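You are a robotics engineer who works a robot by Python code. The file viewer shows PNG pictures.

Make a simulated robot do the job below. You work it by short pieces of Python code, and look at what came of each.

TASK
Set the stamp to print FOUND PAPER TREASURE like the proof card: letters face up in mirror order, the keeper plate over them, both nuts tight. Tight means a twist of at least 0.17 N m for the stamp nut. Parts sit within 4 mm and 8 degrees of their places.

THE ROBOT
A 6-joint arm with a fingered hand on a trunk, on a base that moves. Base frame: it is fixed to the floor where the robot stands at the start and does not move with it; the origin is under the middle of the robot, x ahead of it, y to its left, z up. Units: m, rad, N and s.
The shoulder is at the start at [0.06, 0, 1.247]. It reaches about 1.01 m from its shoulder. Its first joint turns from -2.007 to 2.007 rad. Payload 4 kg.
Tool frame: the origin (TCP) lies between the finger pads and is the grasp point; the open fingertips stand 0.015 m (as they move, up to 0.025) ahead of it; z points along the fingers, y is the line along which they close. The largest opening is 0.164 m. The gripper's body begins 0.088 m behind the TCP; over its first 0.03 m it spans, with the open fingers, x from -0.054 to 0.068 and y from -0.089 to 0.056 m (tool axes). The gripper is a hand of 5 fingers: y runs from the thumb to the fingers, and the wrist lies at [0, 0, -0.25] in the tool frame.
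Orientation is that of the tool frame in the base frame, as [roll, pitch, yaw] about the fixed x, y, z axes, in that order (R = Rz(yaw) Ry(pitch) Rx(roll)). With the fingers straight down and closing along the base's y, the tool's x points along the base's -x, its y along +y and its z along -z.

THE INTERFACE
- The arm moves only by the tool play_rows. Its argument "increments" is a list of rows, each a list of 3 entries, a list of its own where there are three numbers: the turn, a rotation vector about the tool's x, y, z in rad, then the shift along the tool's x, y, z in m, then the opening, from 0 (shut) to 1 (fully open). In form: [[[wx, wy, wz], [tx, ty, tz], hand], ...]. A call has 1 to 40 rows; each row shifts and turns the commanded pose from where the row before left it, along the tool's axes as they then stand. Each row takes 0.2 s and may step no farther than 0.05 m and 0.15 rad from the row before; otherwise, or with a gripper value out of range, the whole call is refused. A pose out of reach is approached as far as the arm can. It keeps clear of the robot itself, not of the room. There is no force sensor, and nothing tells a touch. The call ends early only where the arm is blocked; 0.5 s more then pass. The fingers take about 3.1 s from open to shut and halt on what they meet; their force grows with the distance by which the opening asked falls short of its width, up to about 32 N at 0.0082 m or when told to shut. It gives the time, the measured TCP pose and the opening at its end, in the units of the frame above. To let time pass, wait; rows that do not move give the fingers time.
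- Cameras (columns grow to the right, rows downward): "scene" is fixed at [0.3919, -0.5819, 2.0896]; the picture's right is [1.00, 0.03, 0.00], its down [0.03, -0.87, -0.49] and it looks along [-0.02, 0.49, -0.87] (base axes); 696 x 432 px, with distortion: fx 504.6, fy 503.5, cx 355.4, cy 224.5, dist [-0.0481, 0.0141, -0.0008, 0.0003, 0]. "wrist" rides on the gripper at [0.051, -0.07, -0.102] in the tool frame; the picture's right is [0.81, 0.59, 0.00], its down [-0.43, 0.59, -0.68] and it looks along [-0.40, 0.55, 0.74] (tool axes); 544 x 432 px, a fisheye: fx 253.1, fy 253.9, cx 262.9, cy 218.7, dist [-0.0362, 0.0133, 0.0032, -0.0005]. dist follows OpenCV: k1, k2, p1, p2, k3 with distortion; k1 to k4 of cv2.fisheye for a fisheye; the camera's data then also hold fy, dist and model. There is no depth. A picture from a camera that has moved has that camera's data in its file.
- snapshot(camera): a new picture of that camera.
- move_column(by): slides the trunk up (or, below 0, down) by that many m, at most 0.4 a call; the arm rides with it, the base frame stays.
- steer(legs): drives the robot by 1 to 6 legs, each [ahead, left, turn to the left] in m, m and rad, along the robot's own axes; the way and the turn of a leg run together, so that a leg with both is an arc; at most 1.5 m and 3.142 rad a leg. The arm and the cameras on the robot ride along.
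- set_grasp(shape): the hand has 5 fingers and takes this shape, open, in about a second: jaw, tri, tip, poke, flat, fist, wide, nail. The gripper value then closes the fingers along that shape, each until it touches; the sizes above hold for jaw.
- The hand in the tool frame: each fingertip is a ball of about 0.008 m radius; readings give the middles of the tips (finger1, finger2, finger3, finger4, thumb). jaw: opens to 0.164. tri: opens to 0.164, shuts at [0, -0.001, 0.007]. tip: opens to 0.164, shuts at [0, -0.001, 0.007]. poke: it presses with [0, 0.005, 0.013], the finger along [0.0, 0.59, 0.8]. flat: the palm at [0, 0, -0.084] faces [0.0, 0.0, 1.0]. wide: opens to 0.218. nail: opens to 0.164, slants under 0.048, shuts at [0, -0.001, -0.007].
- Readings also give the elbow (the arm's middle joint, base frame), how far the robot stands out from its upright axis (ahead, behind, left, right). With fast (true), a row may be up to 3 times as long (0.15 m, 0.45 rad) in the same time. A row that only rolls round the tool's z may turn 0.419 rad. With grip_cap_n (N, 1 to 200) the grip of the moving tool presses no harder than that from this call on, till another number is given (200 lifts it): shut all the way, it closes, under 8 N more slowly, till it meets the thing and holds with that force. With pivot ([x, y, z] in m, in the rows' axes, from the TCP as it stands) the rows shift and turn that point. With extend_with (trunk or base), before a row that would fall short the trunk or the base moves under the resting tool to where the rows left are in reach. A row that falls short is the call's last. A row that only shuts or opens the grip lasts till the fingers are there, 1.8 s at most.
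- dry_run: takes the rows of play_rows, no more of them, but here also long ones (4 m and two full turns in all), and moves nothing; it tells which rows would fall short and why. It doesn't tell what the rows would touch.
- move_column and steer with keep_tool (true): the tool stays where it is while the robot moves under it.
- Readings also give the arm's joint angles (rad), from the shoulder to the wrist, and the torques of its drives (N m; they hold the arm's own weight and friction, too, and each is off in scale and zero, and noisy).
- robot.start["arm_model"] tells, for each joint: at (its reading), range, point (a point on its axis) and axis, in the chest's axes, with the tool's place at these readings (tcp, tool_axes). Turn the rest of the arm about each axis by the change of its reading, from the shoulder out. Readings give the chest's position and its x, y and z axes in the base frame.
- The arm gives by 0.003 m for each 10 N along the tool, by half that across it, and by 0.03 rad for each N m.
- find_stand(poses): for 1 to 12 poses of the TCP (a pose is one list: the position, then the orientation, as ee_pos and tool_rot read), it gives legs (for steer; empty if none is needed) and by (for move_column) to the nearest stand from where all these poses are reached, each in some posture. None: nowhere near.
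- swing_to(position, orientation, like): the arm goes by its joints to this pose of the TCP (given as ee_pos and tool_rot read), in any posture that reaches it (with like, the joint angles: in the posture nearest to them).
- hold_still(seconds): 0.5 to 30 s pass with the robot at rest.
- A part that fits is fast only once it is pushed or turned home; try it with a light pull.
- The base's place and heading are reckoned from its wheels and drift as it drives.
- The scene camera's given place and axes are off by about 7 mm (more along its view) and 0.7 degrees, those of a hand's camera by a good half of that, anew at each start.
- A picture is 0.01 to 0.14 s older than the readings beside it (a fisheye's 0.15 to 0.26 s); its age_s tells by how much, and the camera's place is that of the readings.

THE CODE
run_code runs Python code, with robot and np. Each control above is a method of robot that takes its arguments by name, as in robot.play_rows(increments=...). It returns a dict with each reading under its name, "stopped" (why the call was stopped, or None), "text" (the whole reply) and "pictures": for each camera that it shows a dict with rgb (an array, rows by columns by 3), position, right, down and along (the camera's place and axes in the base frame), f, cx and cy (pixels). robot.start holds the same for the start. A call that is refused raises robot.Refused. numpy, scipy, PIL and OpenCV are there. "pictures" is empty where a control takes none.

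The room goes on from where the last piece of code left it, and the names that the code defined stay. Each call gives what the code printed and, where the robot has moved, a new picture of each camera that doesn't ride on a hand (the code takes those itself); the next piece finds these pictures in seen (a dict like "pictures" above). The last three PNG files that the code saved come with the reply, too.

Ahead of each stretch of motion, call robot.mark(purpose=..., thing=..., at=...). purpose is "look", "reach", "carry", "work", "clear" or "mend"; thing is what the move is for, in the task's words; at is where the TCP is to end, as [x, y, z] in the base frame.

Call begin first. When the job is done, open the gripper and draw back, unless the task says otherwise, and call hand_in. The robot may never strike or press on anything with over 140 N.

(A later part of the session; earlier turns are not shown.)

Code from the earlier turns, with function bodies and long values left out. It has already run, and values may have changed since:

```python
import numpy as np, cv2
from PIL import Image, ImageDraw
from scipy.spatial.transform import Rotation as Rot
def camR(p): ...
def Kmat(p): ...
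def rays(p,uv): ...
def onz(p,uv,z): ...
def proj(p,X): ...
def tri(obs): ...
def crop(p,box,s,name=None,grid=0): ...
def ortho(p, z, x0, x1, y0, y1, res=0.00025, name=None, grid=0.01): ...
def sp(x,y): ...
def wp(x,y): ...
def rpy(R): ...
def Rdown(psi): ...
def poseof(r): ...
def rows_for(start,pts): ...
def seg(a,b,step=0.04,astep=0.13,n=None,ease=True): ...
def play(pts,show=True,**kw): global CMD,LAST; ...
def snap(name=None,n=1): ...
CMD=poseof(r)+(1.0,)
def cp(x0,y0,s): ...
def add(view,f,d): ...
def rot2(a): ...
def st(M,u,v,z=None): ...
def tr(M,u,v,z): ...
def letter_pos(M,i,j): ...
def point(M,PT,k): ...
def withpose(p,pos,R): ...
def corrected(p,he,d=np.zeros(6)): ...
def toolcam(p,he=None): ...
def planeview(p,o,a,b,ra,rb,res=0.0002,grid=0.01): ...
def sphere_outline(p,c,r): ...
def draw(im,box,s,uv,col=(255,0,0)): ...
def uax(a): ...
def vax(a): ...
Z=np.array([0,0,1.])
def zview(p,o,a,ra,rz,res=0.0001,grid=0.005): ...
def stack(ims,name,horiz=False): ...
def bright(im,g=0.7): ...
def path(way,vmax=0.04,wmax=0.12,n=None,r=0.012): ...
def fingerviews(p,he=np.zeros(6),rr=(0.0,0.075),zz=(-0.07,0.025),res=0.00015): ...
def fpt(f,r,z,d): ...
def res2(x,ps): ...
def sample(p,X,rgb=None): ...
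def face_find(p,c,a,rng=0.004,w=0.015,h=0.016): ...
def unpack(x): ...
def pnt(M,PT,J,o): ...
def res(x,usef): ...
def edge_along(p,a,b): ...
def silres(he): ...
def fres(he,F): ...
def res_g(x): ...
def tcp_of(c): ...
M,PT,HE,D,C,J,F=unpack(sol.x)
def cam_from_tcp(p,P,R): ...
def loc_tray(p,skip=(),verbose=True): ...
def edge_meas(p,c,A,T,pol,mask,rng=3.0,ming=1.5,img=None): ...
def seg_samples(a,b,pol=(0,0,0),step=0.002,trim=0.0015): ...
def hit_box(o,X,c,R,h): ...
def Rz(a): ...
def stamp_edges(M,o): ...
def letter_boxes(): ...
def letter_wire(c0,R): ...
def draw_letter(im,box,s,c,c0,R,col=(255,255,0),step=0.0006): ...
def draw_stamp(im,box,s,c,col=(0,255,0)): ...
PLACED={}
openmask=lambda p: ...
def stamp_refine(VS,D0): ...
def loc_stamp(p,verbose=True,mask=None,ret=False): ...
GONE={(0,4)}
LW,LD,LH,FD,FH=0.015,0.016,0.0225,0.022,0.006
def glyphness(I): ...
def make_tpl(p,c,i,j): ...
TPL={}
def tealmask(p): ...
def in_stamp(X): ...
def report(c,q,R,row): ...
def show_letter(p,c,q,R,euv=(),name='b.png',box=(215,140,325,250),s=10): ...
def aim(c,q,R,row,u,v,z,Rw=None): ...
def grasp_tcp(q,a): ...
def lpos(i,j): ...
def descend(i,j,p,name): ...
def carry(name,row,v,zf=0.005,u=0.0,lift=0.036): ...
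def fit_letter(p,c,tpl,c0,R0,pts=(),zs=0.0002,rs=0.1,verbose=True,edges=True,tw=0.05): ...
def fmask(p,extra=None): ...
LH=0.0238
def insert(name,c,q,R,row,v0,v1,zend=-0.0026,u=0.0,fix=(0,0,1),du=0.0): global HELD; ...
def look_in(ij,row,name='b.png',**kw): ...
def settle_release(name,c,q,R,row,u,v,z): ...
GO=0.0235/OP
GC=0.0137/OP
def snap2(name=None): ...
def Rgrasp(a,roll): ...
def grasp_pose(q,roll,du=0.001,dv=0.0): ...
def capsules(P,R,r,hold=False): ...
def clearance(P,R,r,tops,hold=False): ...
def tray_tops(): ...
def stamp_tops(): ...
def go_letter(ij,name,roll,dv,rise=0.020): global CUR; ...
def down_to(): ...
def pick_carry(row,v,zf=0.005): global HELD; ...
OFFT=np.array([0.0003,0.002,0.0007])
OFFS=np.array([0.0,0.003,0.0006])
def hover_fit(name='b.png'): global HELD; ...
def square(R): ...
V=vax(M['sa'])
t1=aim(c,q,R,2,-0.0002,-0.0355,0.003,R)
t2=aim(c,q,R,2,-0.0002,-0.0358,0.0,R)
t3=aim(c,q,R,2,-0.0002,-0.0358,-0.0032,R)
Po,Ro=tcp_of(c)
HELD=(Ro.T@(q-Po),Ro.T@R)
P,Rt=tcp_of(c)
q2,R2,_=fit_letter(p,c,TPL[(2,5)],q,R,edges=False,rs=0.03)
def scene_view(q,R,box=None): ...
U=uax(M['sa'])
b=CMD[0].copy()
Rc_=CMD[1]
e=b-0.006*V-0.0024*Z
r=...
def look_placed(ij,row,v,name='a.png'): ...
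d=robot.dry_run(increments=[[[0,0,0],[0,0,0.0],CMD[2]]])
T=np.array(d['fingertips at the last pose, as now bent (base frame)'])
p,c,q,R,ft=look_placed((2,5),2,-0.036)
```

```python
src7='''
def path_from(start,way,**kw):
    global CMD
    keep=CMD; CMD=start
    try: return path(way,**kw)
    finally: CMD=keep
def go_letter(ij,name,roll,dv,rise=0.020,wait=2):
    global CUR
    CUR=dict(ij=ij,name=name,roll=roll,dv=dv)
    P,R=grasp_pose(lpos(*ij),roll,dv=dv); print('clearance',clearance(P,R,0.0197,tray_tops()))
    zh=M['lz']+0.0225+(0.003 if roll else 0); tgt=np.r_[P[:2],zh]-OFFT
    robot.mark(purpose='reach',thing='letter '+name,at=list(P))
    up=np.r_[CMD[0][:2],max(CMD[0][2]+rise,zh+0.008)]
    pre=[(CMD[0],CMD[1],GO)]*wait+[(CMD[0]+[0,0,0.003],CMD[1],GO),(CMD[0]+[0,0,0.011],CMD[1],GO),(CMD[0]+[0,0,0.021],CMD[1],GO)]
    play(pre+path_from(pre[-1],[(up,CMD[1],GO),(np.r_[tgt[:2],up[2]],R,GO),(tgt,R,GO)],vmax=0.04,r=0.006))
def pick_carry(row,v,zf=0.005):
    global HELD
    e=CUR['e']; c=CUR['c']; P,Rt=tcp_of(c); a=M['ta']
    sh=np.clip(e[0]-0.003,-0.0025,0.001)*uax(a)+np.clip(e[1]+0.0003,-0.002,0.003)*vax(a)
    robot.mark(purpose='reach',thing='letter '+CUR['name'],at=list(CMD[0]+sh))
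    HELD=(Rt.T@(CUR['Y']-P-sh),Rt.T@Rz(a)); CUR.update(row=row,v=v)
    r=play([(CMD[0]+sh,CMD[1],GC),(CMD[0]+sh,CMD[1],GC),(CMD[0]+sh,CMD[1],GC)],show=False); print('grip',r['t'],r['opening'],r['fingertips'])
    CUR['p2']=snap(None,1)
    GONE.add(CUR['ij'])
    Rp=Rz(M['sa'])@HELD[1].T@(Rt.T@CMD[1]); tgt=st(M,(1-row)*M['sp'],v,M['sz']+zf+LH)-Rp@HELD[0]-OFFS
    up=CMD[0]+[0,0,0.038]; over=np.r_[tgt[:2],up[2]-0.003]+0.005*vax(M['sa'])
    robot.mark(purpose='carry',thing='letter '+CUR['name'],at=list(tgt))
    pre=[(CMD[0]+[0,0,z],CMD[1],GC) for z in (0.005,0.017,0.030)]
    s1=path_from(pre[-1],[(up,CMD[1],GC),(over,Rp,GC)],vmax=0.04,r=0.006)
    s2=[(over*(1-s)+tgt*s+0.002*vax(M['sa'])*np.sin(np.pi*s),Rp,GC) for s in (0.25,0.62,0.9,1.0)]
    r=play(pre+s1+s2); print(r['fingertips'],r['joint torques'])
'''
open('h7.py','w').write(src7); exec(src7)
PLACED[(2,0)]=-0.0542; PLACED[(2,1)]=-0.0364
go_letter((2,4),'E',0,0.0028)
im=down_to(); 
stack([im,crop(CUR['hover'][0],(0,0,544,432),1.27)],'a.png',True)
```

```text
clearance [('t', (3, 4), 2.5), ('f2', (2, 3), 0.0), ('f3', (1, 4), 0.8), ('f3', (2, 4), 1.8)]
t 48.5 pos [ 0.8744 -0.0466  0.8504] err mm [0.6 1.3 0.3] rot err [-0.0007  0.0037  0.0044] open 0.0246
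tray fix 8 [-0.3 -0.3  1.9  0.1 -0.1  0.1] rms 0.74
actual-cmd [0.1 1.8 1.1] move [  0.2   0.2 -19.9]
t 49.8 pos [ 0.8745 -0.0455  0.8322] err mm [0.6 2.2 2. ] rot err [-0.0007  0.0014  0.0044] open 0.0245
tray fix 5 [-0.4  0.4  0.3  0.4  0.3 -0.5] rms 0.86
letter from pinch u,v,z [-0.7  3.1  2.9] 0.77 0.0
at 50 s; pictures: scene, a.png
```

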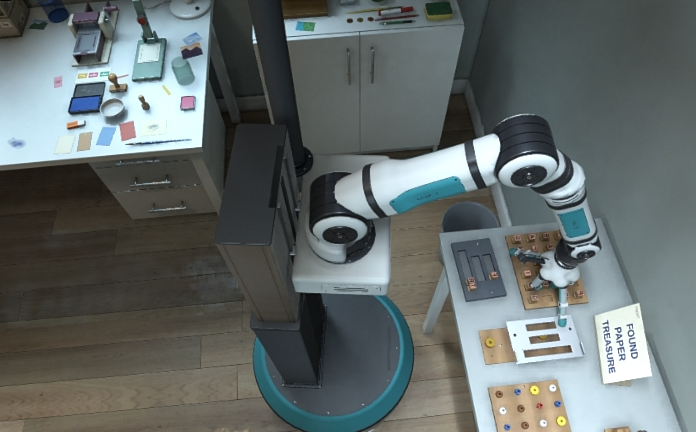

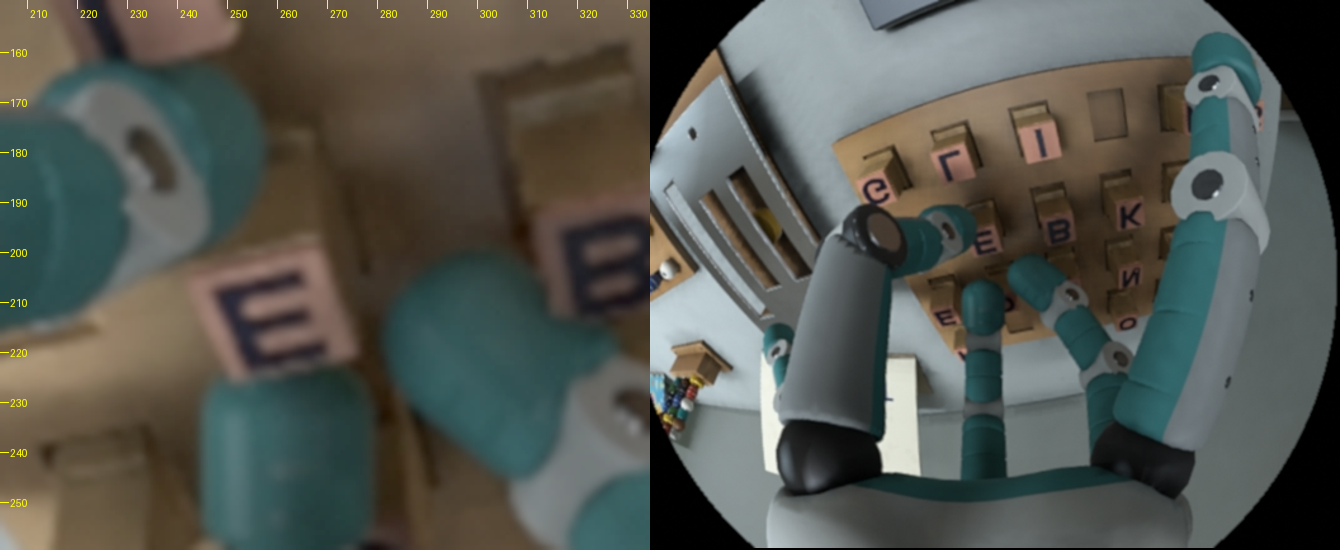

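```python
pick_carry(2,-0.0364+0.015+0.004)
p,c,q,R=hover_fit(None)
stack([show_letter(p,c,q,R,(),None,(215,155,305,245),9),bright(crop(CUR['p2'],(225,155,295,245),7),0.6)],'a.png',True)
```

```text
grip 50.9 0.017 [[0.1036, -0.0345, -0.0028], [0.0068, 0.0092, 0.0042], [-0.0087, 0.0122, 0.0063], [-0.105, -0.0341, -0.0041], [-0.0001, -0.0135, 0.0048]]
t 54.6 pos [ 0.6673 -0.0195  0.841 ] err mm [ 0.7  1.5 -0.5] rot err [ 0.0005  0.0032 -0.0023] open 0.017
[[0.0887, -0.0289, 0.0056], [0.0068, 0.0092, 0.0042], [-0.0091, 0.012, 0.0063], [-0.0954, -0.0311, 0.002], [-0.0001, -0.0144, 0.006]] [1.12, -15.38, -0.24, -2.6, -0.05, -0.01, -0.12]
stamp fix 102 [ 0.5  1.6  0.2  0.1 -0.  -0.1] med px 0.19
actual-cmd [ 0.4  3.6 -0.3]
expected top in tool [-5.4  0.1  3.1]
letter fit: edges 22 near 3 tex rms 0.075 cover 0.86
top in tool [-6.7  1.1  3. ] | tilt about u,v, yaw (deg) [ 1.7 -3.5 -1.7] | foot u,v,z [  3.25 -17.21   4.23]
at 55 s; pictures: scene, a.png
```

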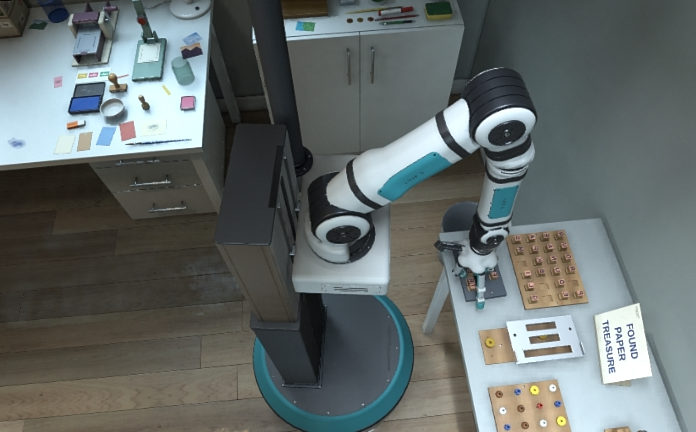

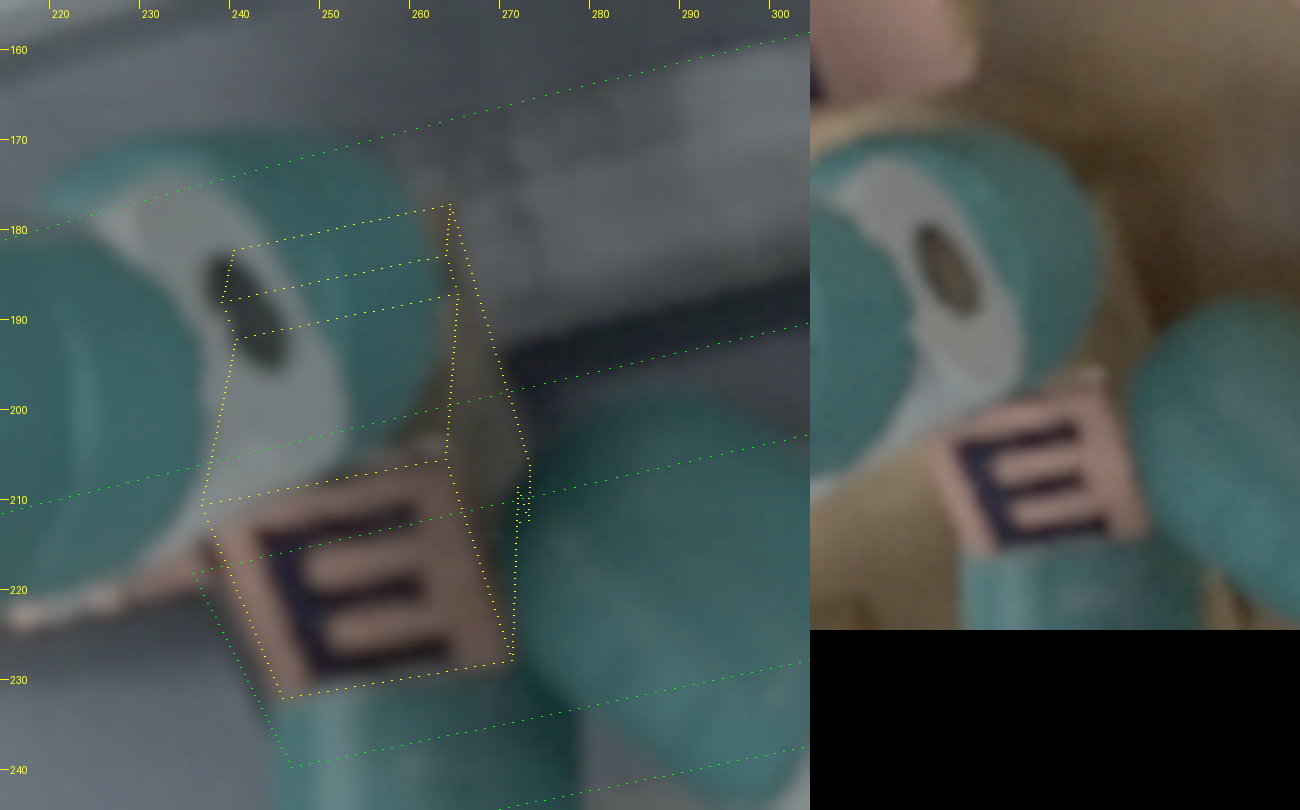

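```python
def foot_view(p,c,q,R,euv=(),box=(250,162,282,214),s=15):
    a=p['rgb'].astype(np.float32); sub=a[box[1]:box[3],box[0]:box[2]]
    g=sub.mean(-1,keepdims=True); lo,hi=np.percentile(g,2),np.percentile(g,99)
    e=np.clip(((g-lo)/(hi-lo)*170+40)+(sub-g)*5,0,255).astype(np.uint8); full=np.zeros_like(p['rgb']); full[box[1]:box[3],box[0]:box[2]]=e
    im=crop(full,box,s,None,5); draw_letter(im,box,s,c,q,R,(255,255,255),0.0005); draw_stamp(im,box,s,c); d=ImageDraw.Draw(im)
    for u,v in euv: x=(u-box[0]+.5)*s; y=(v-box[1]+.5)*s; d.ellipse([x-2,y-2,x+2,y+2],fill=(255,0,0))
    return im
p=snap(None,8); P,Rt=tcp_of(c)
q,R,euv=fit_letter(p,c,TPL[CUR['ij']],P+Rt@HELD[0],Rt@HELD[1]); report(c,q,R,2)
stack([foot_view(p,c,q,R,euv),scene_view(q,R)],'a.png',True)
```

```text
letter fit: edges 21 near 2 tex rms 0.072 cover 0.86
top in tool [-6.7  1.1  3. ] | tilt about u,v, yaw (deg) [ 1.7 -3.6 -1.8] | foot u,v,z [  3.32 -17.17   4.22]
at 55 s; pictures: a.png
```

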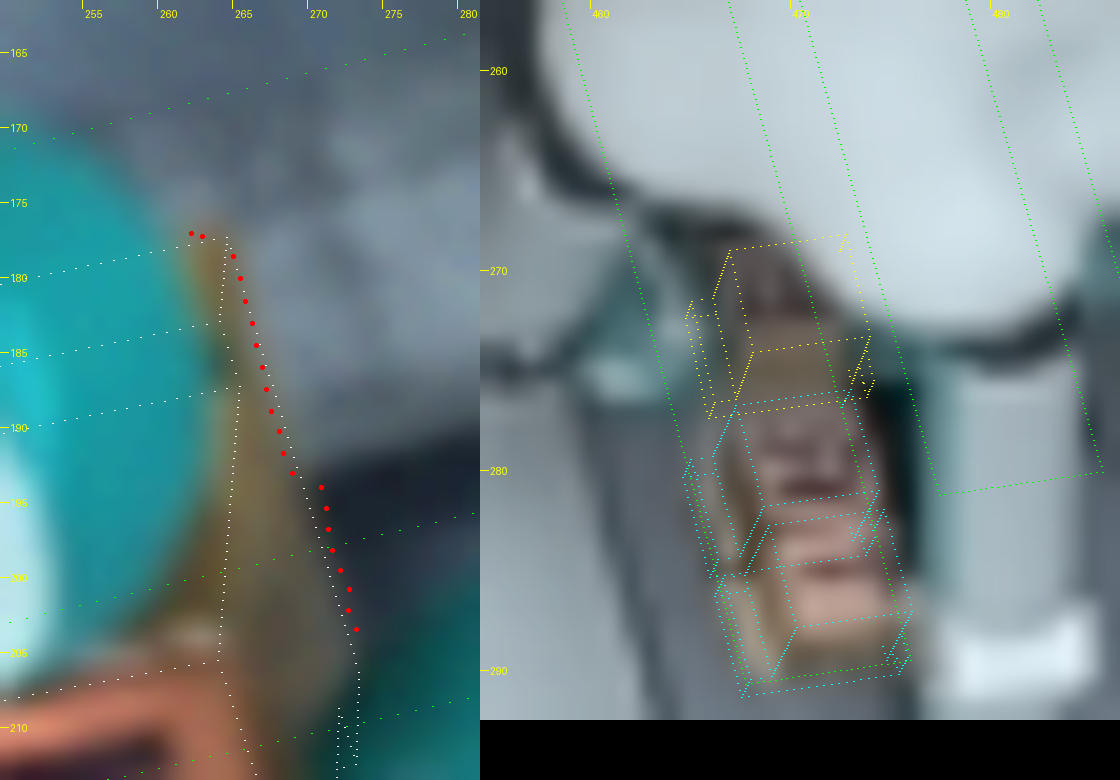

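```python
def wide_view(p,c,q=None,R=None,box=(170,130,400,300),s=5,uv=()):
    im=bright(crop(p,box,s,None,20),0.55); draw_stamp(im,box,s,c); d=ImageDraw.Draw(im)
    cs=[st(M,M['bf'],M['bv']),st(M,M['bf'],-M['bv']),st(M,-M['bn'],-M['bv']),st(M,-M['bn'],M['bv'])]
    for k in range(4):
        for u,v in proj(c,seg_samples(cs[k],cs[(k+1)%4],step=0.001,trim=0)[0]): x=(u-box[0]+.5)*s; y=(v-box[1]+.5)*s; d.point((x,y),fill=(0,255,0))
    for k,(t,a) in stamp_tops().items(): draw_letter(im,box,s,c,t,Rz(a),(0,255,255),step=0.001)
    if q is not None: draw_letter(im,box,s,c,q,R)
    for u,v in uv: x=(u-box[0]+.5)*s; y=(v-box[1]+.5)*s; d.ellipse([x-1,y-1,x+1,y+1],fill=(255,0,0))
    return im
c,A,uv,n,w=loc_stamp(p,ret=True)
wide_view(p,c,q,R,s=6,uv=uv).save('a.png')
```

```text
stamp fix 102 [ 0.5  1.6  0.2  0.1 -0.  -0.1] med px 0.21
at 55 s; pictures: a.png
```

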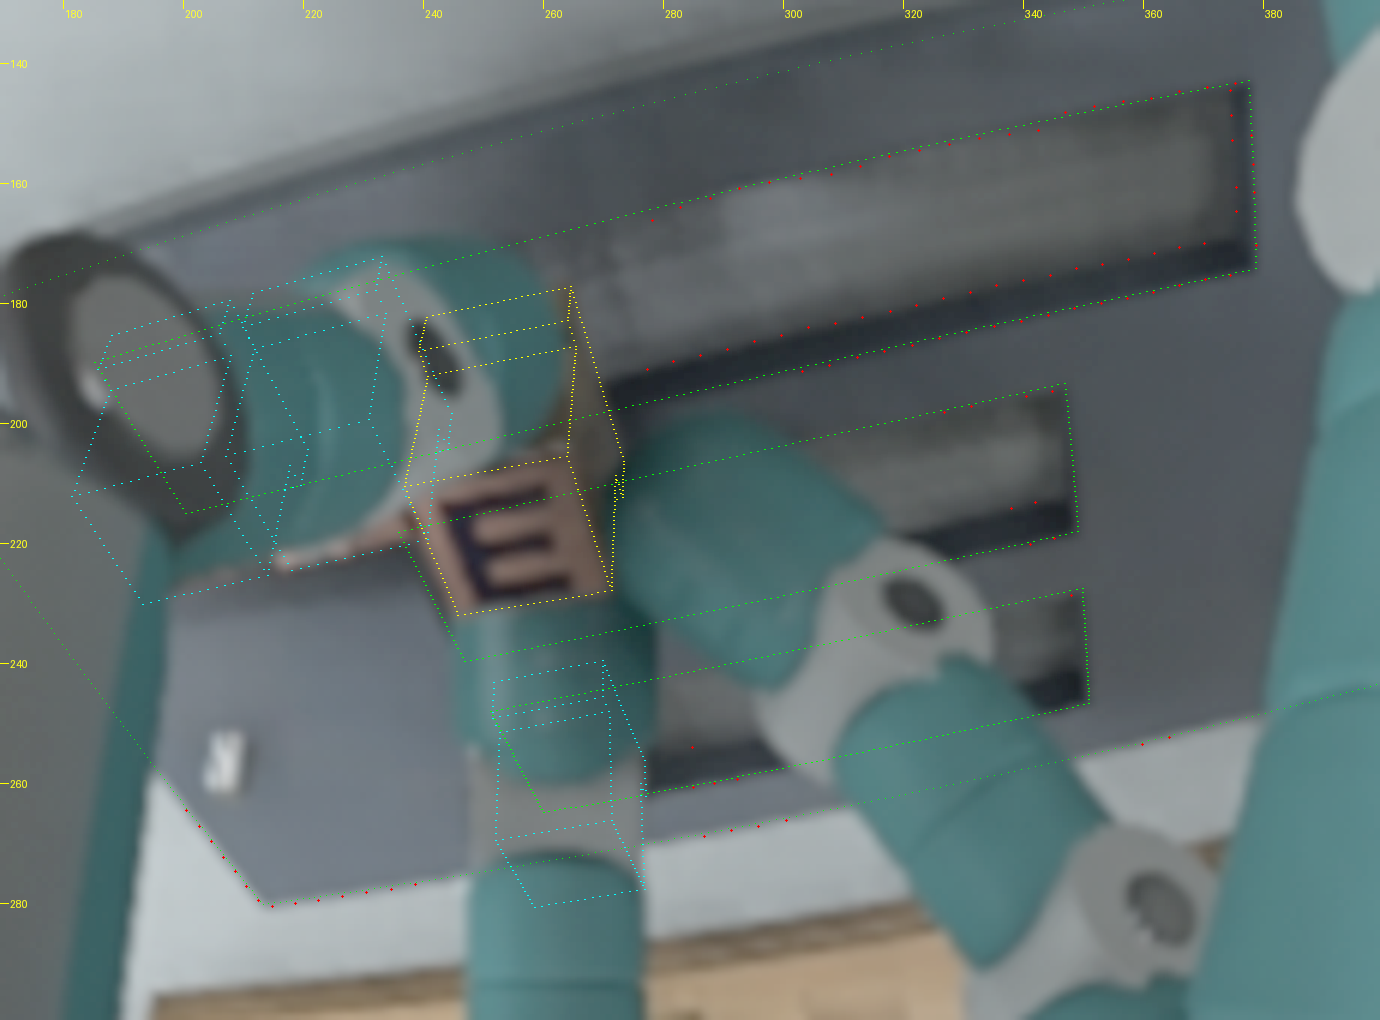

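```python
def insert(c,q,R,v0,v1,zend=-0.003,u=0.0,fix=(0,0,1)):
    global HELD
    row=CUR['row']; w=Rot.from_matrix(Rz(M['sa']).T@R).as_rotvec(); wr=w*(1-np.array(fix)); Rw=Rz(M['sa'])@Rot.from_rotvec(wr).as_matrix()
    du=-np.clip(wr[1]*0.006,-0.0004,0.0004); z0=in_stamp(q-R[:,2]*LH)[2]
    W=[aim(c,q,R,row,u+du,v0,min(z0-0.001,0.0035),Rw),aim(c,q,R,row,u+du,v0,0.0012,Rw),aim(c,q,R,row,u,v0,-0.0012,Rw)]
    n=max(1,int(np.ceil(abs(v1-v0)/0.0028)))
    for k in range(1,n+1): W.append(aim(c,q,R,row,u,v0+(v1-v0)*k/n,zend,Rw))
    robot.mark(purpose='carry',thing='letter '+CUR['name'],at=list(W[-1][0]))
    Po,Ro=tcp_of(c); HELD=(Ro.T@(q-Po),Ro.T@R); g=CMD[2]
    pts=[a+(g,) for a in W]
    if np.linalg.norm(W[0][0]-CMD[0])>0.004: pts=[seg(CMD,pts[0],n=2)[0]]+pts
    r=play(pts); print(r['joint torques']); return r
def look_in(name='a.png'):
    row=CUR['row']; p=snap(None,5); c=loc_stamp(p); P,Rt=tcp_of(c); print('actual-cmd',((P-CMD[0])*1e3).round(1))
    q,R=P+Rt@HELD[0],Rt@HELD[1]; print('if rigid: ',end=''); report(c,q,R,row)
    q,R,euv=fit_letter(p,c,TPL[CUR['ij']],q,R,edges=False,rs=0.02); print('seen:     ',end=''); report(c,q,R,row)
    stack([wide_view(p,c,q,R,(195,150,305,250),8),foot_view(p,c,q,R)],name,True)
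    return p,c,q,R
r=insert(c,q,R,-0.0185,-0.0243,u=0.0)
p,c,q,R=look_in()
```

```text
t 56.3 pos [ 0.6656 -0.0278  0.8354] err mm [1.2 1.  1.1] rot err [-0.0029 -0.0047 -0.0013] open 0.0172
[1.68, -14.76, -0.47, -2.19, 0.05, 0.13, -0.1]
stamp fix 107 [-1.2  1.7 -1.   0.1  0.1 -0. ] med px 0.3
actual-cmd [-0.2  3.6 -0.2]
if rigid: top in tool [-6.7  1.1  3. ] | tilt about u,v, yaw (deg) [ 1.6 -3.9  0.1] | foot u,v,z [ -0.47 -24.26  -2.85]
letter fit: edges 0 near 0 tex rms 0.078 cover 0.86
seen:     top in tool [-7.3  2.4  2.9] | tilt about u,v, yaw (deg) [ 1.3 -3.1  0.1] | foot u,v,z [  0.63 -24.45  -2.86]
at 56 s; pictures: scene, a.png
```

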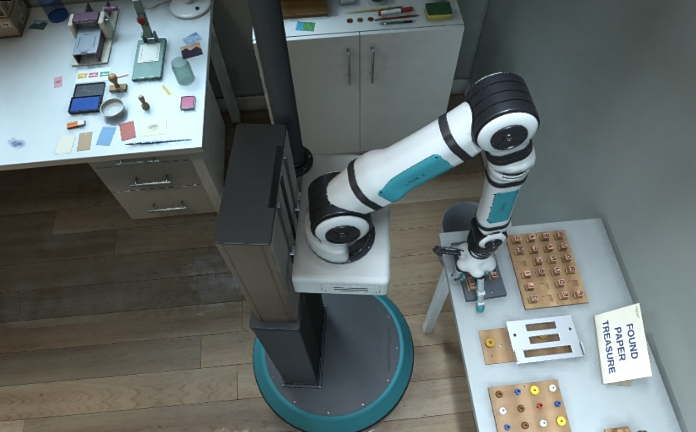

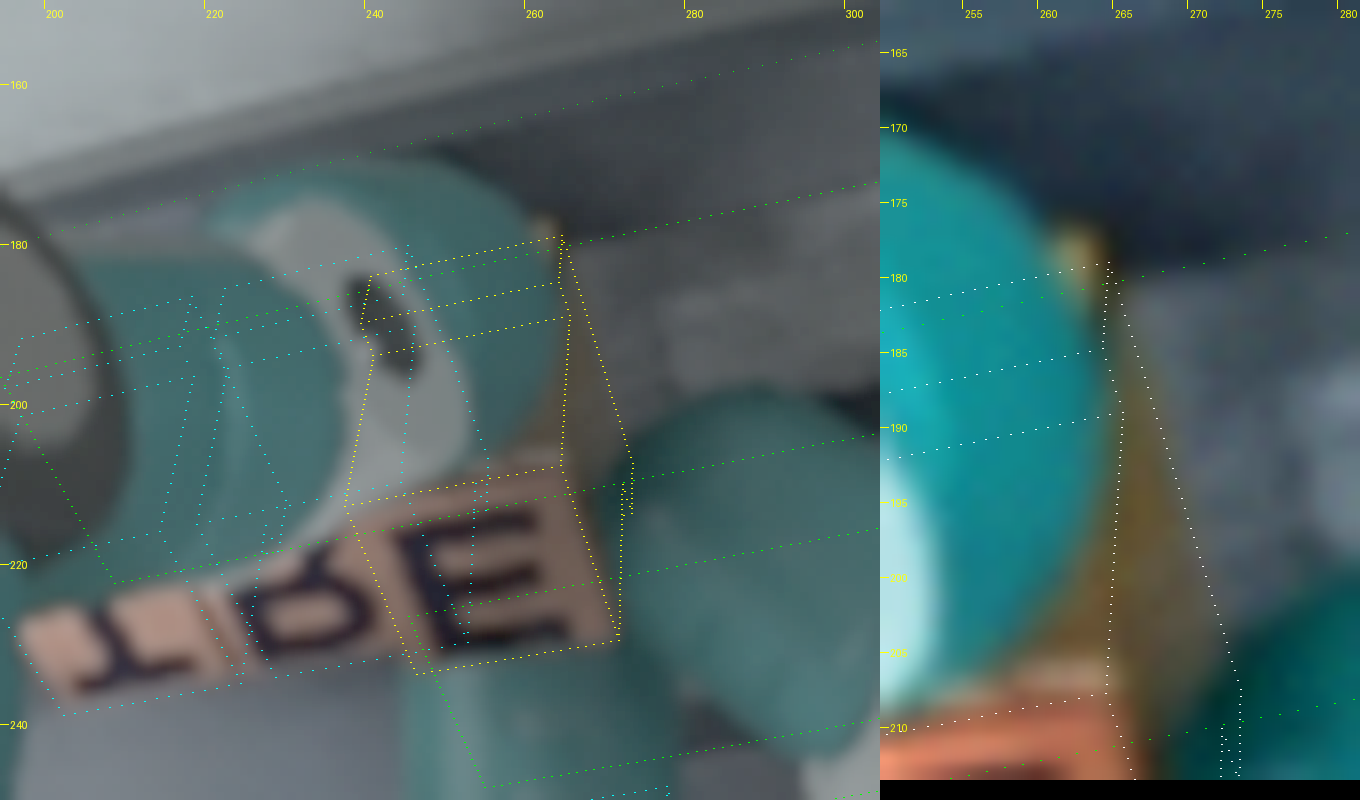

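```python
X=onz(c,[(264.2,176.2)],M['sz'])[0]; print('corner on the rim',(in_stamp(X)-[-M['sp'],0,0])*1e3)
P,Rt=tcp_of(c)
for zt in (0.003,0.0015,0.0,-0.001):
    c0=onz(c,[proj(c,q)[0]],(P+Rt@[0,0,zt])[2])[0]
    q_,R_,_=fit_letter(p,c,TPL[CUR['ij']],c0,R,pts=[((-FD/2,LW/2,-LH),(264.2,176.2))],edges=False,zs=0.00005,rs=0.2); report(c,q_,R_,2)
    print('   corner',((in_stamp(q_+R_@[-FD/2,LW/2,-LH])+[M['sp'],0,0])*1e3).round(1))
```

```text
corner on the rim [-14.48740924 -16.20363291   0.        ]
letter fit: edges 0 near 0 tex rms 0.114 cover 0.91
top in tool [-7.2  2.3  3. ] | tilt about u,v, yaw (deg) [ 1.6  1.8 -0.3] | foot u,v,z [ -1.47 -24.33  -2.97]
   corner [-12.4 -16.8  -2.4]
letter fit: edges 0 near 0 tex rms 0.087 cover 0.89
top in tool [-6.3  1.3  1.5] | tilt about u,v, yaw (deg) [ 1.1  1.3 -0.6] | foot u,v,z [ -2.56 -24.07  -1.48]
   corner [-13.5 -16.5  -1.1]
letter fit: edges 0 near 0 tex rms 0.071 cover 0.87
top in tool [-5.4  0.2  0. ] | tilt about u,v, yaw (deg) [ 0.6  0.6 -0.7] | foot u,v,z [ -3.63 -23.8    0.  ]
   corner [-14.5 -16.2   0.2]
letter fit: edges 0 near 0 tex rms 0.071 cover 0.86
top in tool [-4.8 -0.5 -1. ] | tilt about u,v, yaw (deg) [ 0.2  0.2 -0.8] | foot u,v,z [ -4.31 -23.63   0.99]
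   corner [-15.2 -16.    1.1]
at 56 s; pictures: none, as the robot has not moved
```

```python
c0=onz(c,[proj(c,q)[0]],(P+Rt@[0,0,0.0002])[2])[0]
q,R,_=fit_letter(p,c,TPL[CUR['ij']],c0,R,pts=[((-FD/2,LW/2,-LH),(264.2,176.2))],edges=False,zs=0.00005,rs=0.2); report(c,q,R,2)
b=CMD[0].copy(); Rc_=CMD[1]; HELD=(Rt.T@(q-P)+[0,0,0.0008],Rt.T@R)
robot.mark(purpose='mend',thing='letter E',at=list(b+0.0034*U-0.003*Z))
r=play([(b+0.0012*Z+0.0012*U,Rc_,GC),(b+0.0008*Z+0.0032*U,Rc_,GC),(b-0.001*Z+0.0034*U,Rc_,GC),(b-0.003*Z+0.0032*U-0.0005*V,Rc_,GC)]); print(r['joint torques'])
p,c,q,R=look_in()
```

```text
letter fit: edges 0 near 0 tex rms 0.072 cover 0.88
top in tool [-5.6  0.3  0.2] | tilt about u,v, yaw (deg) [ 0.7  0.7 -0.7] | foot u,v,z [ -3.49 -23.83  -0.2 ]
t 57.6 pos [ 0.6693 -0.0278  0.832 ] err mm [1.6 0.9 0.7] rot err [-0.0029 -0.0047 -0.0013] open 0.0165
[1.61, -14.94, -0.12, -2.63, -0.01, 0.19, -0.12]
stamp fix 107 [-1.1 -0.2 -0.1  0.1  0.  -0.1] med px 0.38
actual-cmd [-0.3  2.7  0.2]
if rigid: top in tool [-5.6  0.3  1. ] | tilt about u,v, yaw (deg) [ 0.6  0.6 -0.6] | foot u,v,z [ -0.5  -25.19  -3.61]
letter fit: edges 0 near 0 tex rms 0.09 cover 0.89
seen:     top in tool [-5.3  0.4  1. ] | tilt about u,v, yaw (deg) [ 0.1 -0.6 -0.4] | foot u,v,z [ -0.07 -25.12  -3.57]
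at 58 s; pictures: scene, a.png
```

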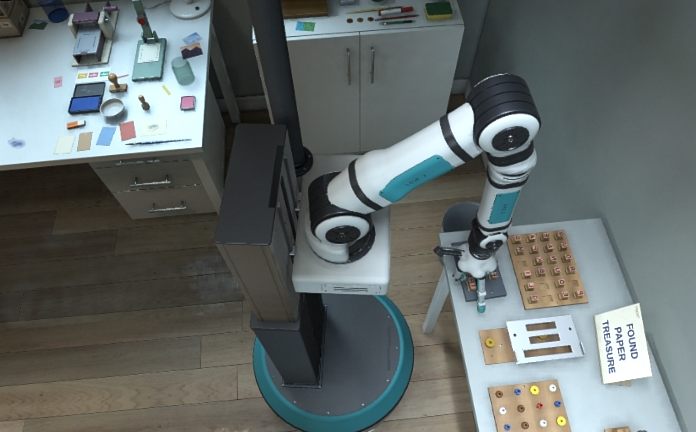

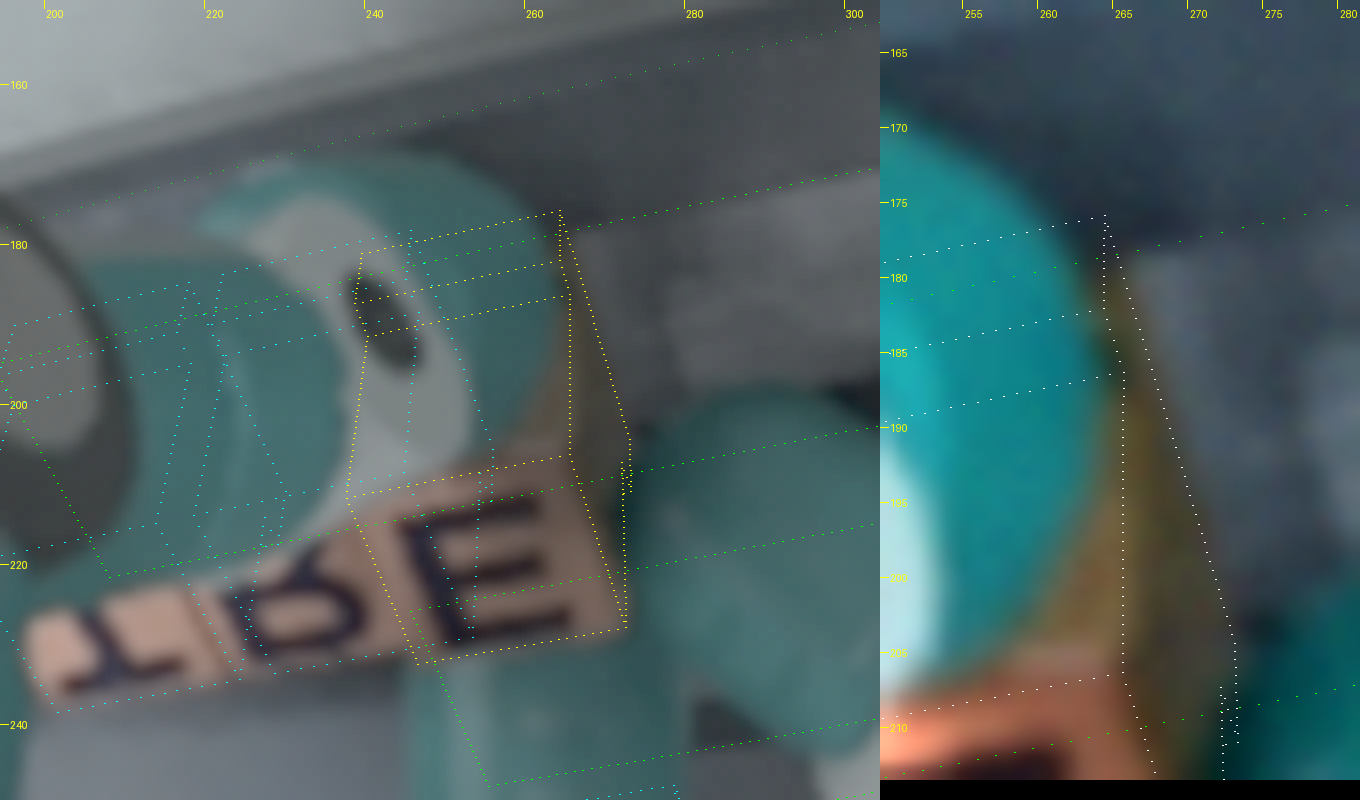

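```python
DZH=np.array([0,0,-0.0016])
def pick_carry(row,v,zf=0.005,eu=0.0005):
    global HELD
    e=CUR['e']; c=CUR['c']; P,Rt=tcp_of(c); a=M['ta']
    sh=np.clip(e[0]-eu,-0.0025,0.0015)*uax(a)+np.clip(e[1]+0.0003,-0.002,0.003)*vax(a)
    robot.mark(purpose='reach',thing='letter '+CUR['name'],at=list(CMD[0]+sh))
    top=CUR['Y']-sh+(0.003-(e[0]-sh@uax(a)))*uax(a)
    HELD=(Rt.T@(top-P)+DZH,Rt.T@Rz(a)); CUR.update(row=row,v=v)
    r=play([(CMD[0]+sh,CMD[1],GC),(CMD[0]+sh,CMD[1],GC),(CMD[0]+sh,CMD[1],GC)],show=False); print('grip',r['t'],r['opening'],r['fingertips'])
    CUR['p2']=snap(None,1)
    GONE.add(CUR['ij'])
    Rp=Rz(M['sa'])@HELD[1].T@(Rt.T@CMD[1]); tgt=st(M,(1-row)*M['sp']+0.0008,v,M['sz']+zf+LH)-Rp@HELD[0]-OFFS
    up=CMD[0]+[0,0,0.038]; over=np.r_[tgt[:2],up[2]-0.003]+0.005*vax(M['sa'])
    robot.mark(purpose='carry',thing='letter '+CUR['name'],at=list(tgt))
    pre=[(CMD[0]+[0,0,z],CMD[1],GC) for z in (0.005,0.017,0.030)]
    s1=path_from(pre[-1],[(up,CMD[1],GC),(over,Rp,GC)],vmax=0.04,r=0.006)
    s2=[(over*(1-s)+tgt*s+0.002*vax(M['sa'])*np.sin(np.pi*s),Rp,GC) for s in (0.25,0.62,0.9,1.0)]
    r=play(pre+s1+s2); print(r['fingertips'],r['joint torques'])
def hover_fit():
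    p=snap(None,6); c=loc_stamp(p); P,Rt=tcp_of(c); print('actual-cmd',((P-CMD[0])*1e3).round(1),'expected top in tool',(HELD[0]*1e3).round(1))
    for dz in (-0.0012,0.0012,0):
        q,R,euv=fit_letter(p,c,TPL[CUR['ij']],P+Rt@HELD[0]+dz*(P+Rt@HELD[0]-c['position'])/(c['position'][2]-P[2]),Rt@HELD[1],zs=0.00005); report(c,q,R,CUR['row'])
    stack([wide_view(p,c,q,R,(195,150,305,250),8),foot_view(p,c,q,R,euv)],'a.png',True)
    return p,c,q,R
def release(name):
    robot.mark(purpose='clear',thing='letter '+name,at=list(CMD[0]))
    return play([(CMD[0],CMD[1],GO)],show=False)
PLACED.update({(2,0):-0.0545,(2,1):-0.0397,(2,2):-0.0249}); OFFS=np.array([0,0.003,0.0])
r=release('E'); print(r['t'],r['opening'],r['fingertips'])
go_letter((2,0),'A',6,0.0,wait=0)
im=down_to(); 
stack([im,crop(CUR['hover'][0],(0,0,544,432),1.27)],'a.png',True)
```

```text
58.9 0.0224 [[0.0995, -0.0332, -0.0012], [0.0101, 0.0141, 0.0064], [-0.0106, 0.0153, 0.006], [-0.1041, -0.0325, -0.0027], [0.0002, -0.0193, 0.0062]]
clearance [('t', (3, 0), 2.9), ('f3', (1, 0), 1.0), ('f3', (2, 0), 1.8)]
t 61.9 pos [0.8557 0.0998 0.8529] err mm [ 2.5  0.  -0.2] rot err [-0.0011 -0.0001  0.0006] open 0.0237
tray fix 6 [-0.5  1.1  0.5 -0.1 -0.  -0.1] rms 0.78
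actual-cmd [ 1.1  2.6 -0.4] move [ -0.8  -0.6 -22. ]
t 63.1 pos [0.8546 0.1005 0.8314] err mm [2.2 1.3 0.3] rot err [ 0.0007 -0.0014 -0.0002] open 0.0237
tray fix 3 [-1.   0.4  0.4 -0.2  0.   0.1] rms 0.26
letter from pinch u,v,z [ 1.6 -1.7  2. ] 0.77 0.01
at 63 s; pictures: scene, a.png
```

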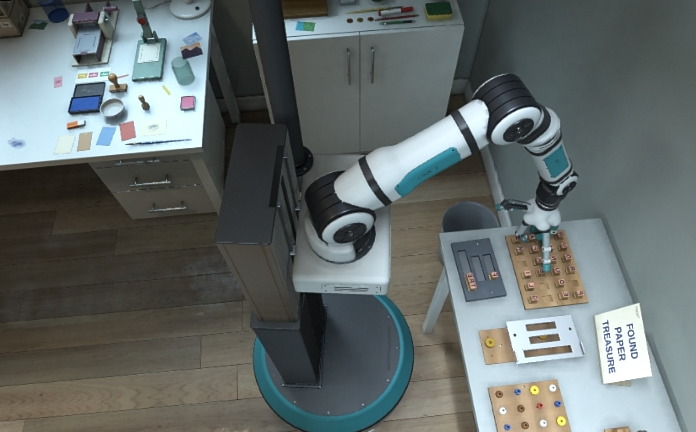

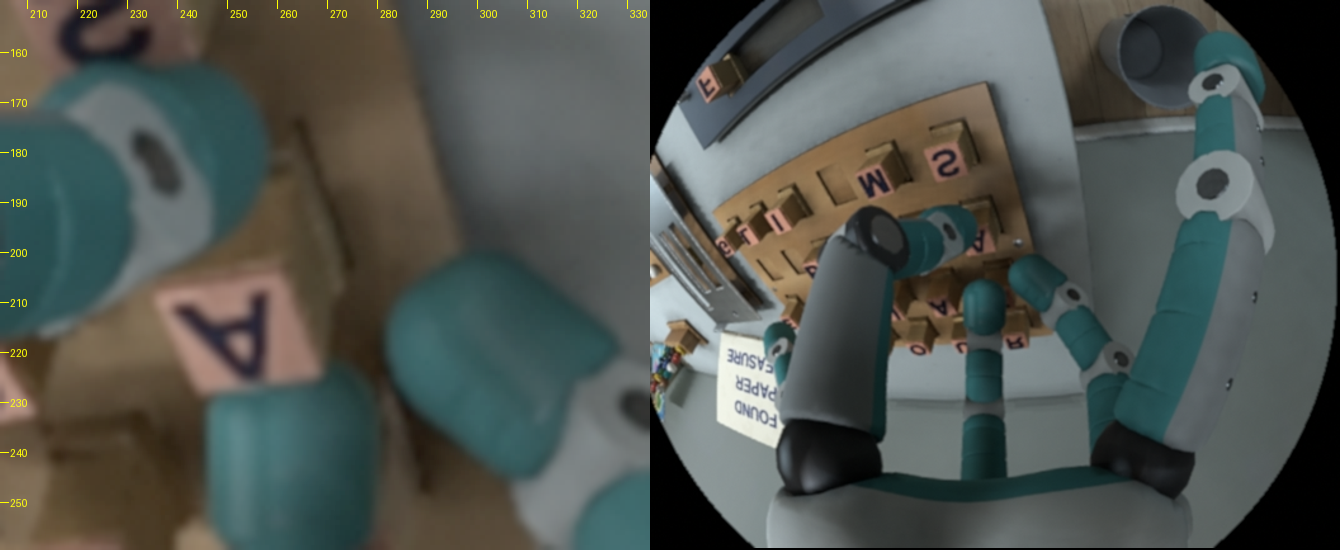

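```python
pick_carry(2,-0.0249+0.015+0.0035)
p,c,q,R=hover_fit()
```

```text
grip 64.2 0.0168 [[0.1038, -0.0336, -0.0042], [0.0072, 0.0094, 0.0045], [-0.0089, 0.0126, 0.0053], [-0.1041, -0.0345, -0.0046], [0.0004, -0.0133, 0.0049]]
t 67.9 pos [ 0.6641 -0.0076  0.8419] err mm [0.1 1.8 1. ] rot err [ 0.0008 -0.0014 -0.0058] open 0.0147
[[0.0956, -0.0314, 0.002], [0.0083, 0.0102, 0.0052], [-0.0093, 0.0119, 0.0067], [-0.0947, -0.0307, 0.0013], [-0.0005, -0.0152, 0.0066]] [0.2, -16.06, 0.18, -2.62, -0.06, 0.14, -0.09]
stamp fix 80 [-0.4 -0.7  0.2  0.  -0.  -0. ] med px 0.24
actual-cmd [-0.3  2.8  0. ] expected top in tool [-6.4  1.1  2.4]
letter fit: edges 26 near 6 tex rms 0.079 cover 0.83
top in tool [-4.6 -1.2  1.1] | tilt about u,v, yaw (deg) [-1.2 -0.1 -0.3] | foot u,v,z [-2.29 -6.    6.23]
letter fit: edges 26 near 6 tex rms 0.063 cover 0.86
top in tool [-6.1  0.5  3.6] | tilt about u,v, yaw (deg) [-0.6  1.8 -0.4] | foot u,v,z [-0.94 -6.83  3.8 ]
letter fit: edges 26 near 6 tex rms 0.065 cover 0.85
top in tool [-5.4 -0.3  2.4] | tilt about u,v, yaw (deg) [-0.9  0.9 -0.4] | foot u,v,z [-1.63 -6.42  5.01]
at 68 s; pictures: scene, a.png
```

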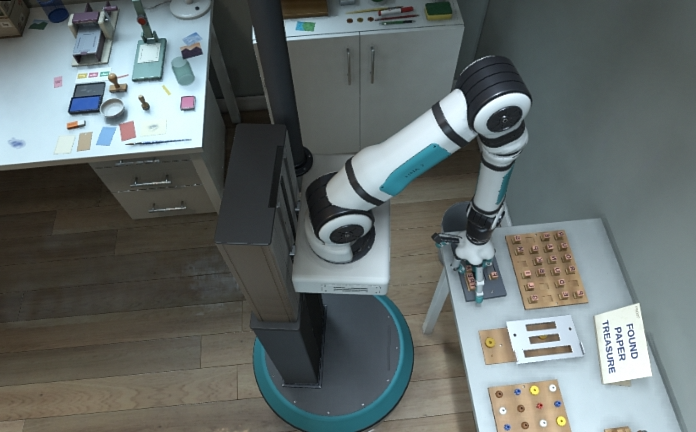

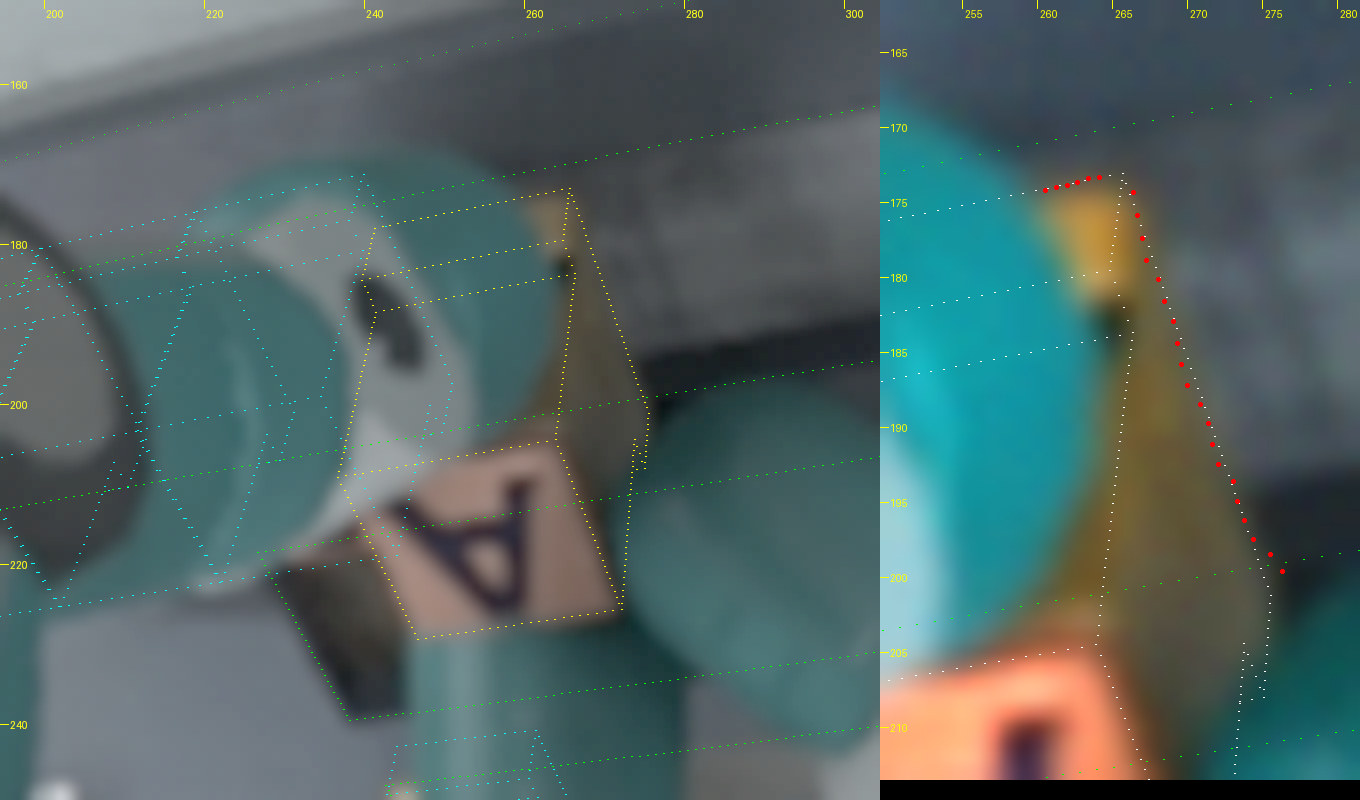

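```python
r=insert(c,q,R,-0.0075,-0.0102,u=-0.0001,zend=-0.0034)
p,c,q,R=look_in()
```

```text
t 69.0 pos [ 0.6666 -0.0114  0.8336] err mm [0.5 1.5 1.1] rot err [ 0.0006  0.0008 -0.0033] open 0.0148
[1.5, -15.98, -0.22, -2.68, 0.05, 0.51, -0.16]
stamp fix 74 [-1.6  1.6 -0.3  0.1  0.1 -0.1] med px 0.19
actual-cmd [-1.3  4.7  0.6]
if rigid: top in tool [-5.4 -0.3  2.4] | tilt about u,v, yaw (deg) [-0.9  0.9  0.2] | foot u,v,z [-0.71 -8.19 -2.83]
letter fit: edges 0 near 0 tex rms 0.065 cover 0.84
seen:     top in tool [-5.2 -1.3  2.4] | tilt about u,v, yaw (deg) [-0.8  1.   0.2] | foot u,v,z [-1.7  -8.28 -2.84]
at 69 s; pictures: scene, a.png
```

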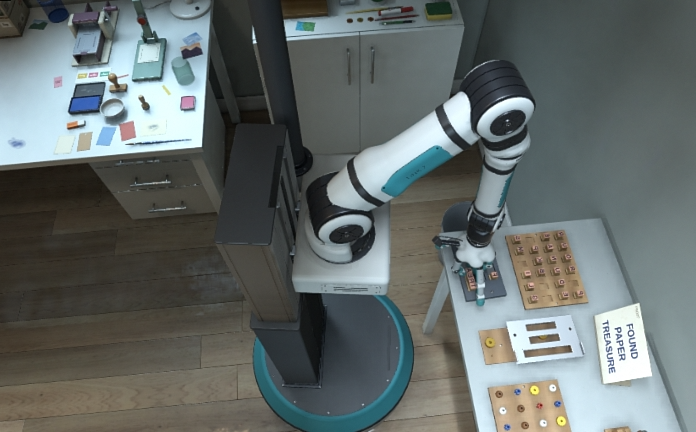

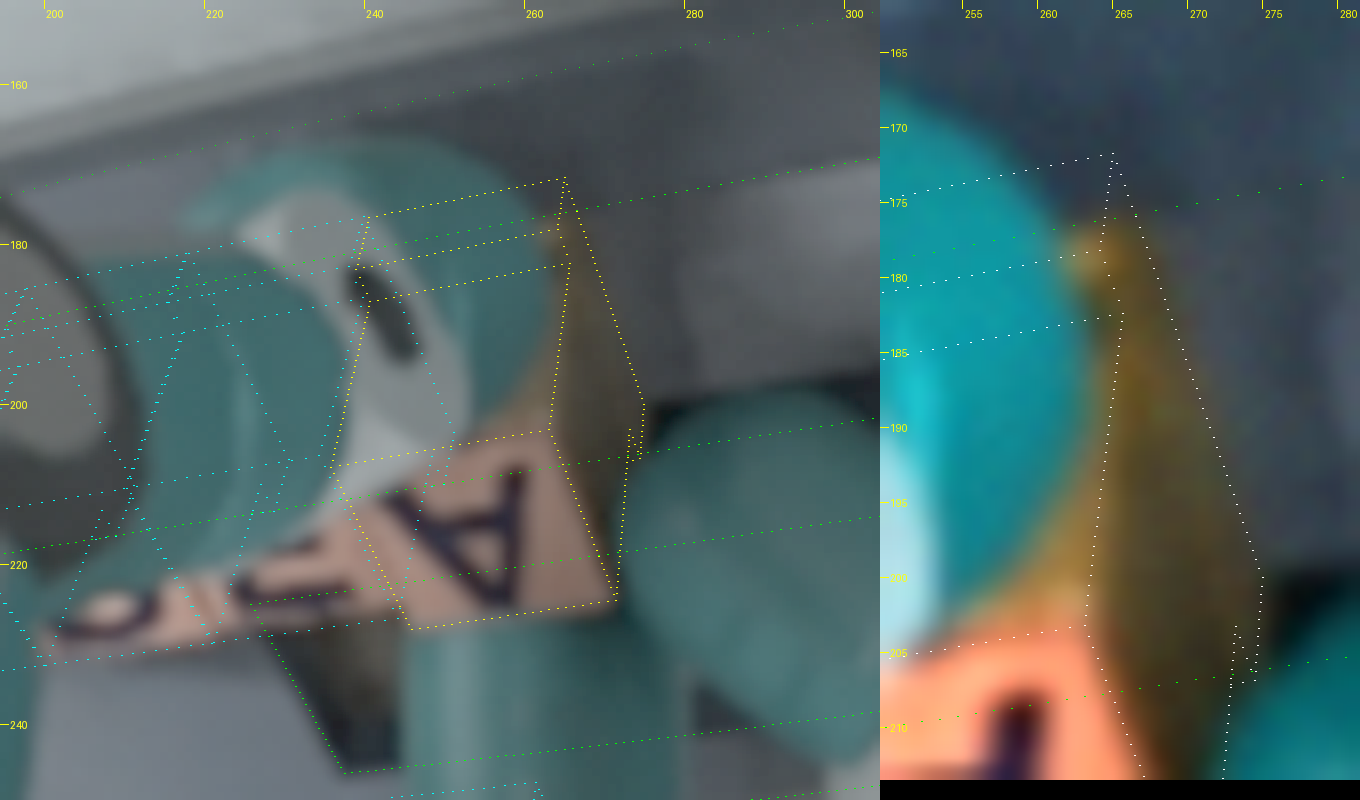

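```python
_play=play
def play(pts,show=True,still=True,**kw):
    return _play(list(pts)+([pts[-1]] if still and len(pts)>1 else []),show=show,**kw)
def snap2(name=None): return snap(name,4)
def pick_carry(row,v,zf=0.005,eu=0.0005):
    global HELD
    e=CUR['e']; c=CUR['c']; P,Rt=tcp_of(c); a=M['ta']
    sh=np.clip(e[0]-eu,-0.0025,0.0015)*uax(a)+np.clip(e[1]+0.0003,-0.002,0.003)*vax(a)
    robot.mark(purpose='reach',thing='letter '+CUR['name'],at=list(CMD[0]+sh))
    top=CUR['Y']-sh+(0.0025-(e[0]-sh@uax(a)))*uax(a)
    HELD=(Rt.T@(top-P)+DZH,Rt.T@Rz(a)); CUR.update(row=row,v=v)
    r=play([(CMD[0]+sh,CMD[1],GC)]*3,show=False,still=False); print('grip',r['t'],r['opening'],r['fingertips'])
    GONE.add(CUR['ij'])
    Rp=Rz(M['sa'])@HELD[1].T@(Rt.T@CMD[1]); tgt=st(M,(1-row)*M['sp']+0.0005,v,M['sz']+zf+LH)-Rp@HELD[0]-OFFS
    up=CMD[0]+[0,0,0.038]; over=np.r_[tgt[:2],up[2]-0.003]+0.005*vax(M['sa'])
    robot.mark(purpose='carry',thing='letter '+CUR['name'],at=list(tgt))
    pre=[(CMD[0]+[0,0,z],CMD[1],GC) for z in (0.005,0.017,0.030)]
    s1=path_from(pre[-1],[(up,CMD[1],GC),(over,Rp,GC)],vmax=0.04,r=0.006)
    s2=[(over*(1-s)+tgt*s+0.002*vax(M['sa'])*np.sin(np.pi*s),Rp,GC) for s in (0.25,0.62,0.9,1.0)]
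    r=play(pre+s1+s2); print(r['fingertips'],r['joint torques'])
DZH=np.array([0,0,-0.0013])
PLACED[(2,3)]=-0.0095
r=release('A'); print(r['t'],r['opening'],r['fingertips'])
go_letter((3,0),'S',6,0.0,wait=0)
im=down_to(); 
stack([im,crop(CUR['hover'][0],(0,0,544,432),1.27)],'a.png',True)
```

```text
70.5 0.0216 [[0.1113, -0.0359, -0.0095], [0.0116, 0.0152, 0.0066], [-0.0108, 0.016, 0.007], [-0.1068, -0.0352, -0.006], [0.0, -0.0189, 0.0073]]
clearance [('f3', (3, 0), 1.8)]
t 73.1 pos [0.8111 0.0955 0.8531] err mm [-0.4  1.2  0. ] rot err [-0.0038  0.0052  0.    ] open 0.0215
tray fix 3 [ 0.2  0.   0.4 -0.1 -0.2  0.1] rms 0.59
actual-cmd [0.9 3.2 0.3] move [ -0.6  -1.2 -22.7]
t 74.4 pos [0.811  0.0948 0.83  ] err mm [ 0.1  1.7 -0.4] rot err [-0.0029  0.0034  0.0002] open 0.0215
tray fix 2 [-0.9  0.4 -0.5 -0.   0.3  0. ] rms 0.67
letter from pinch u,v,z [ 2.  -1.   3.3] 0.78 0.0
at 74 s; pictures: scene, a.png
```

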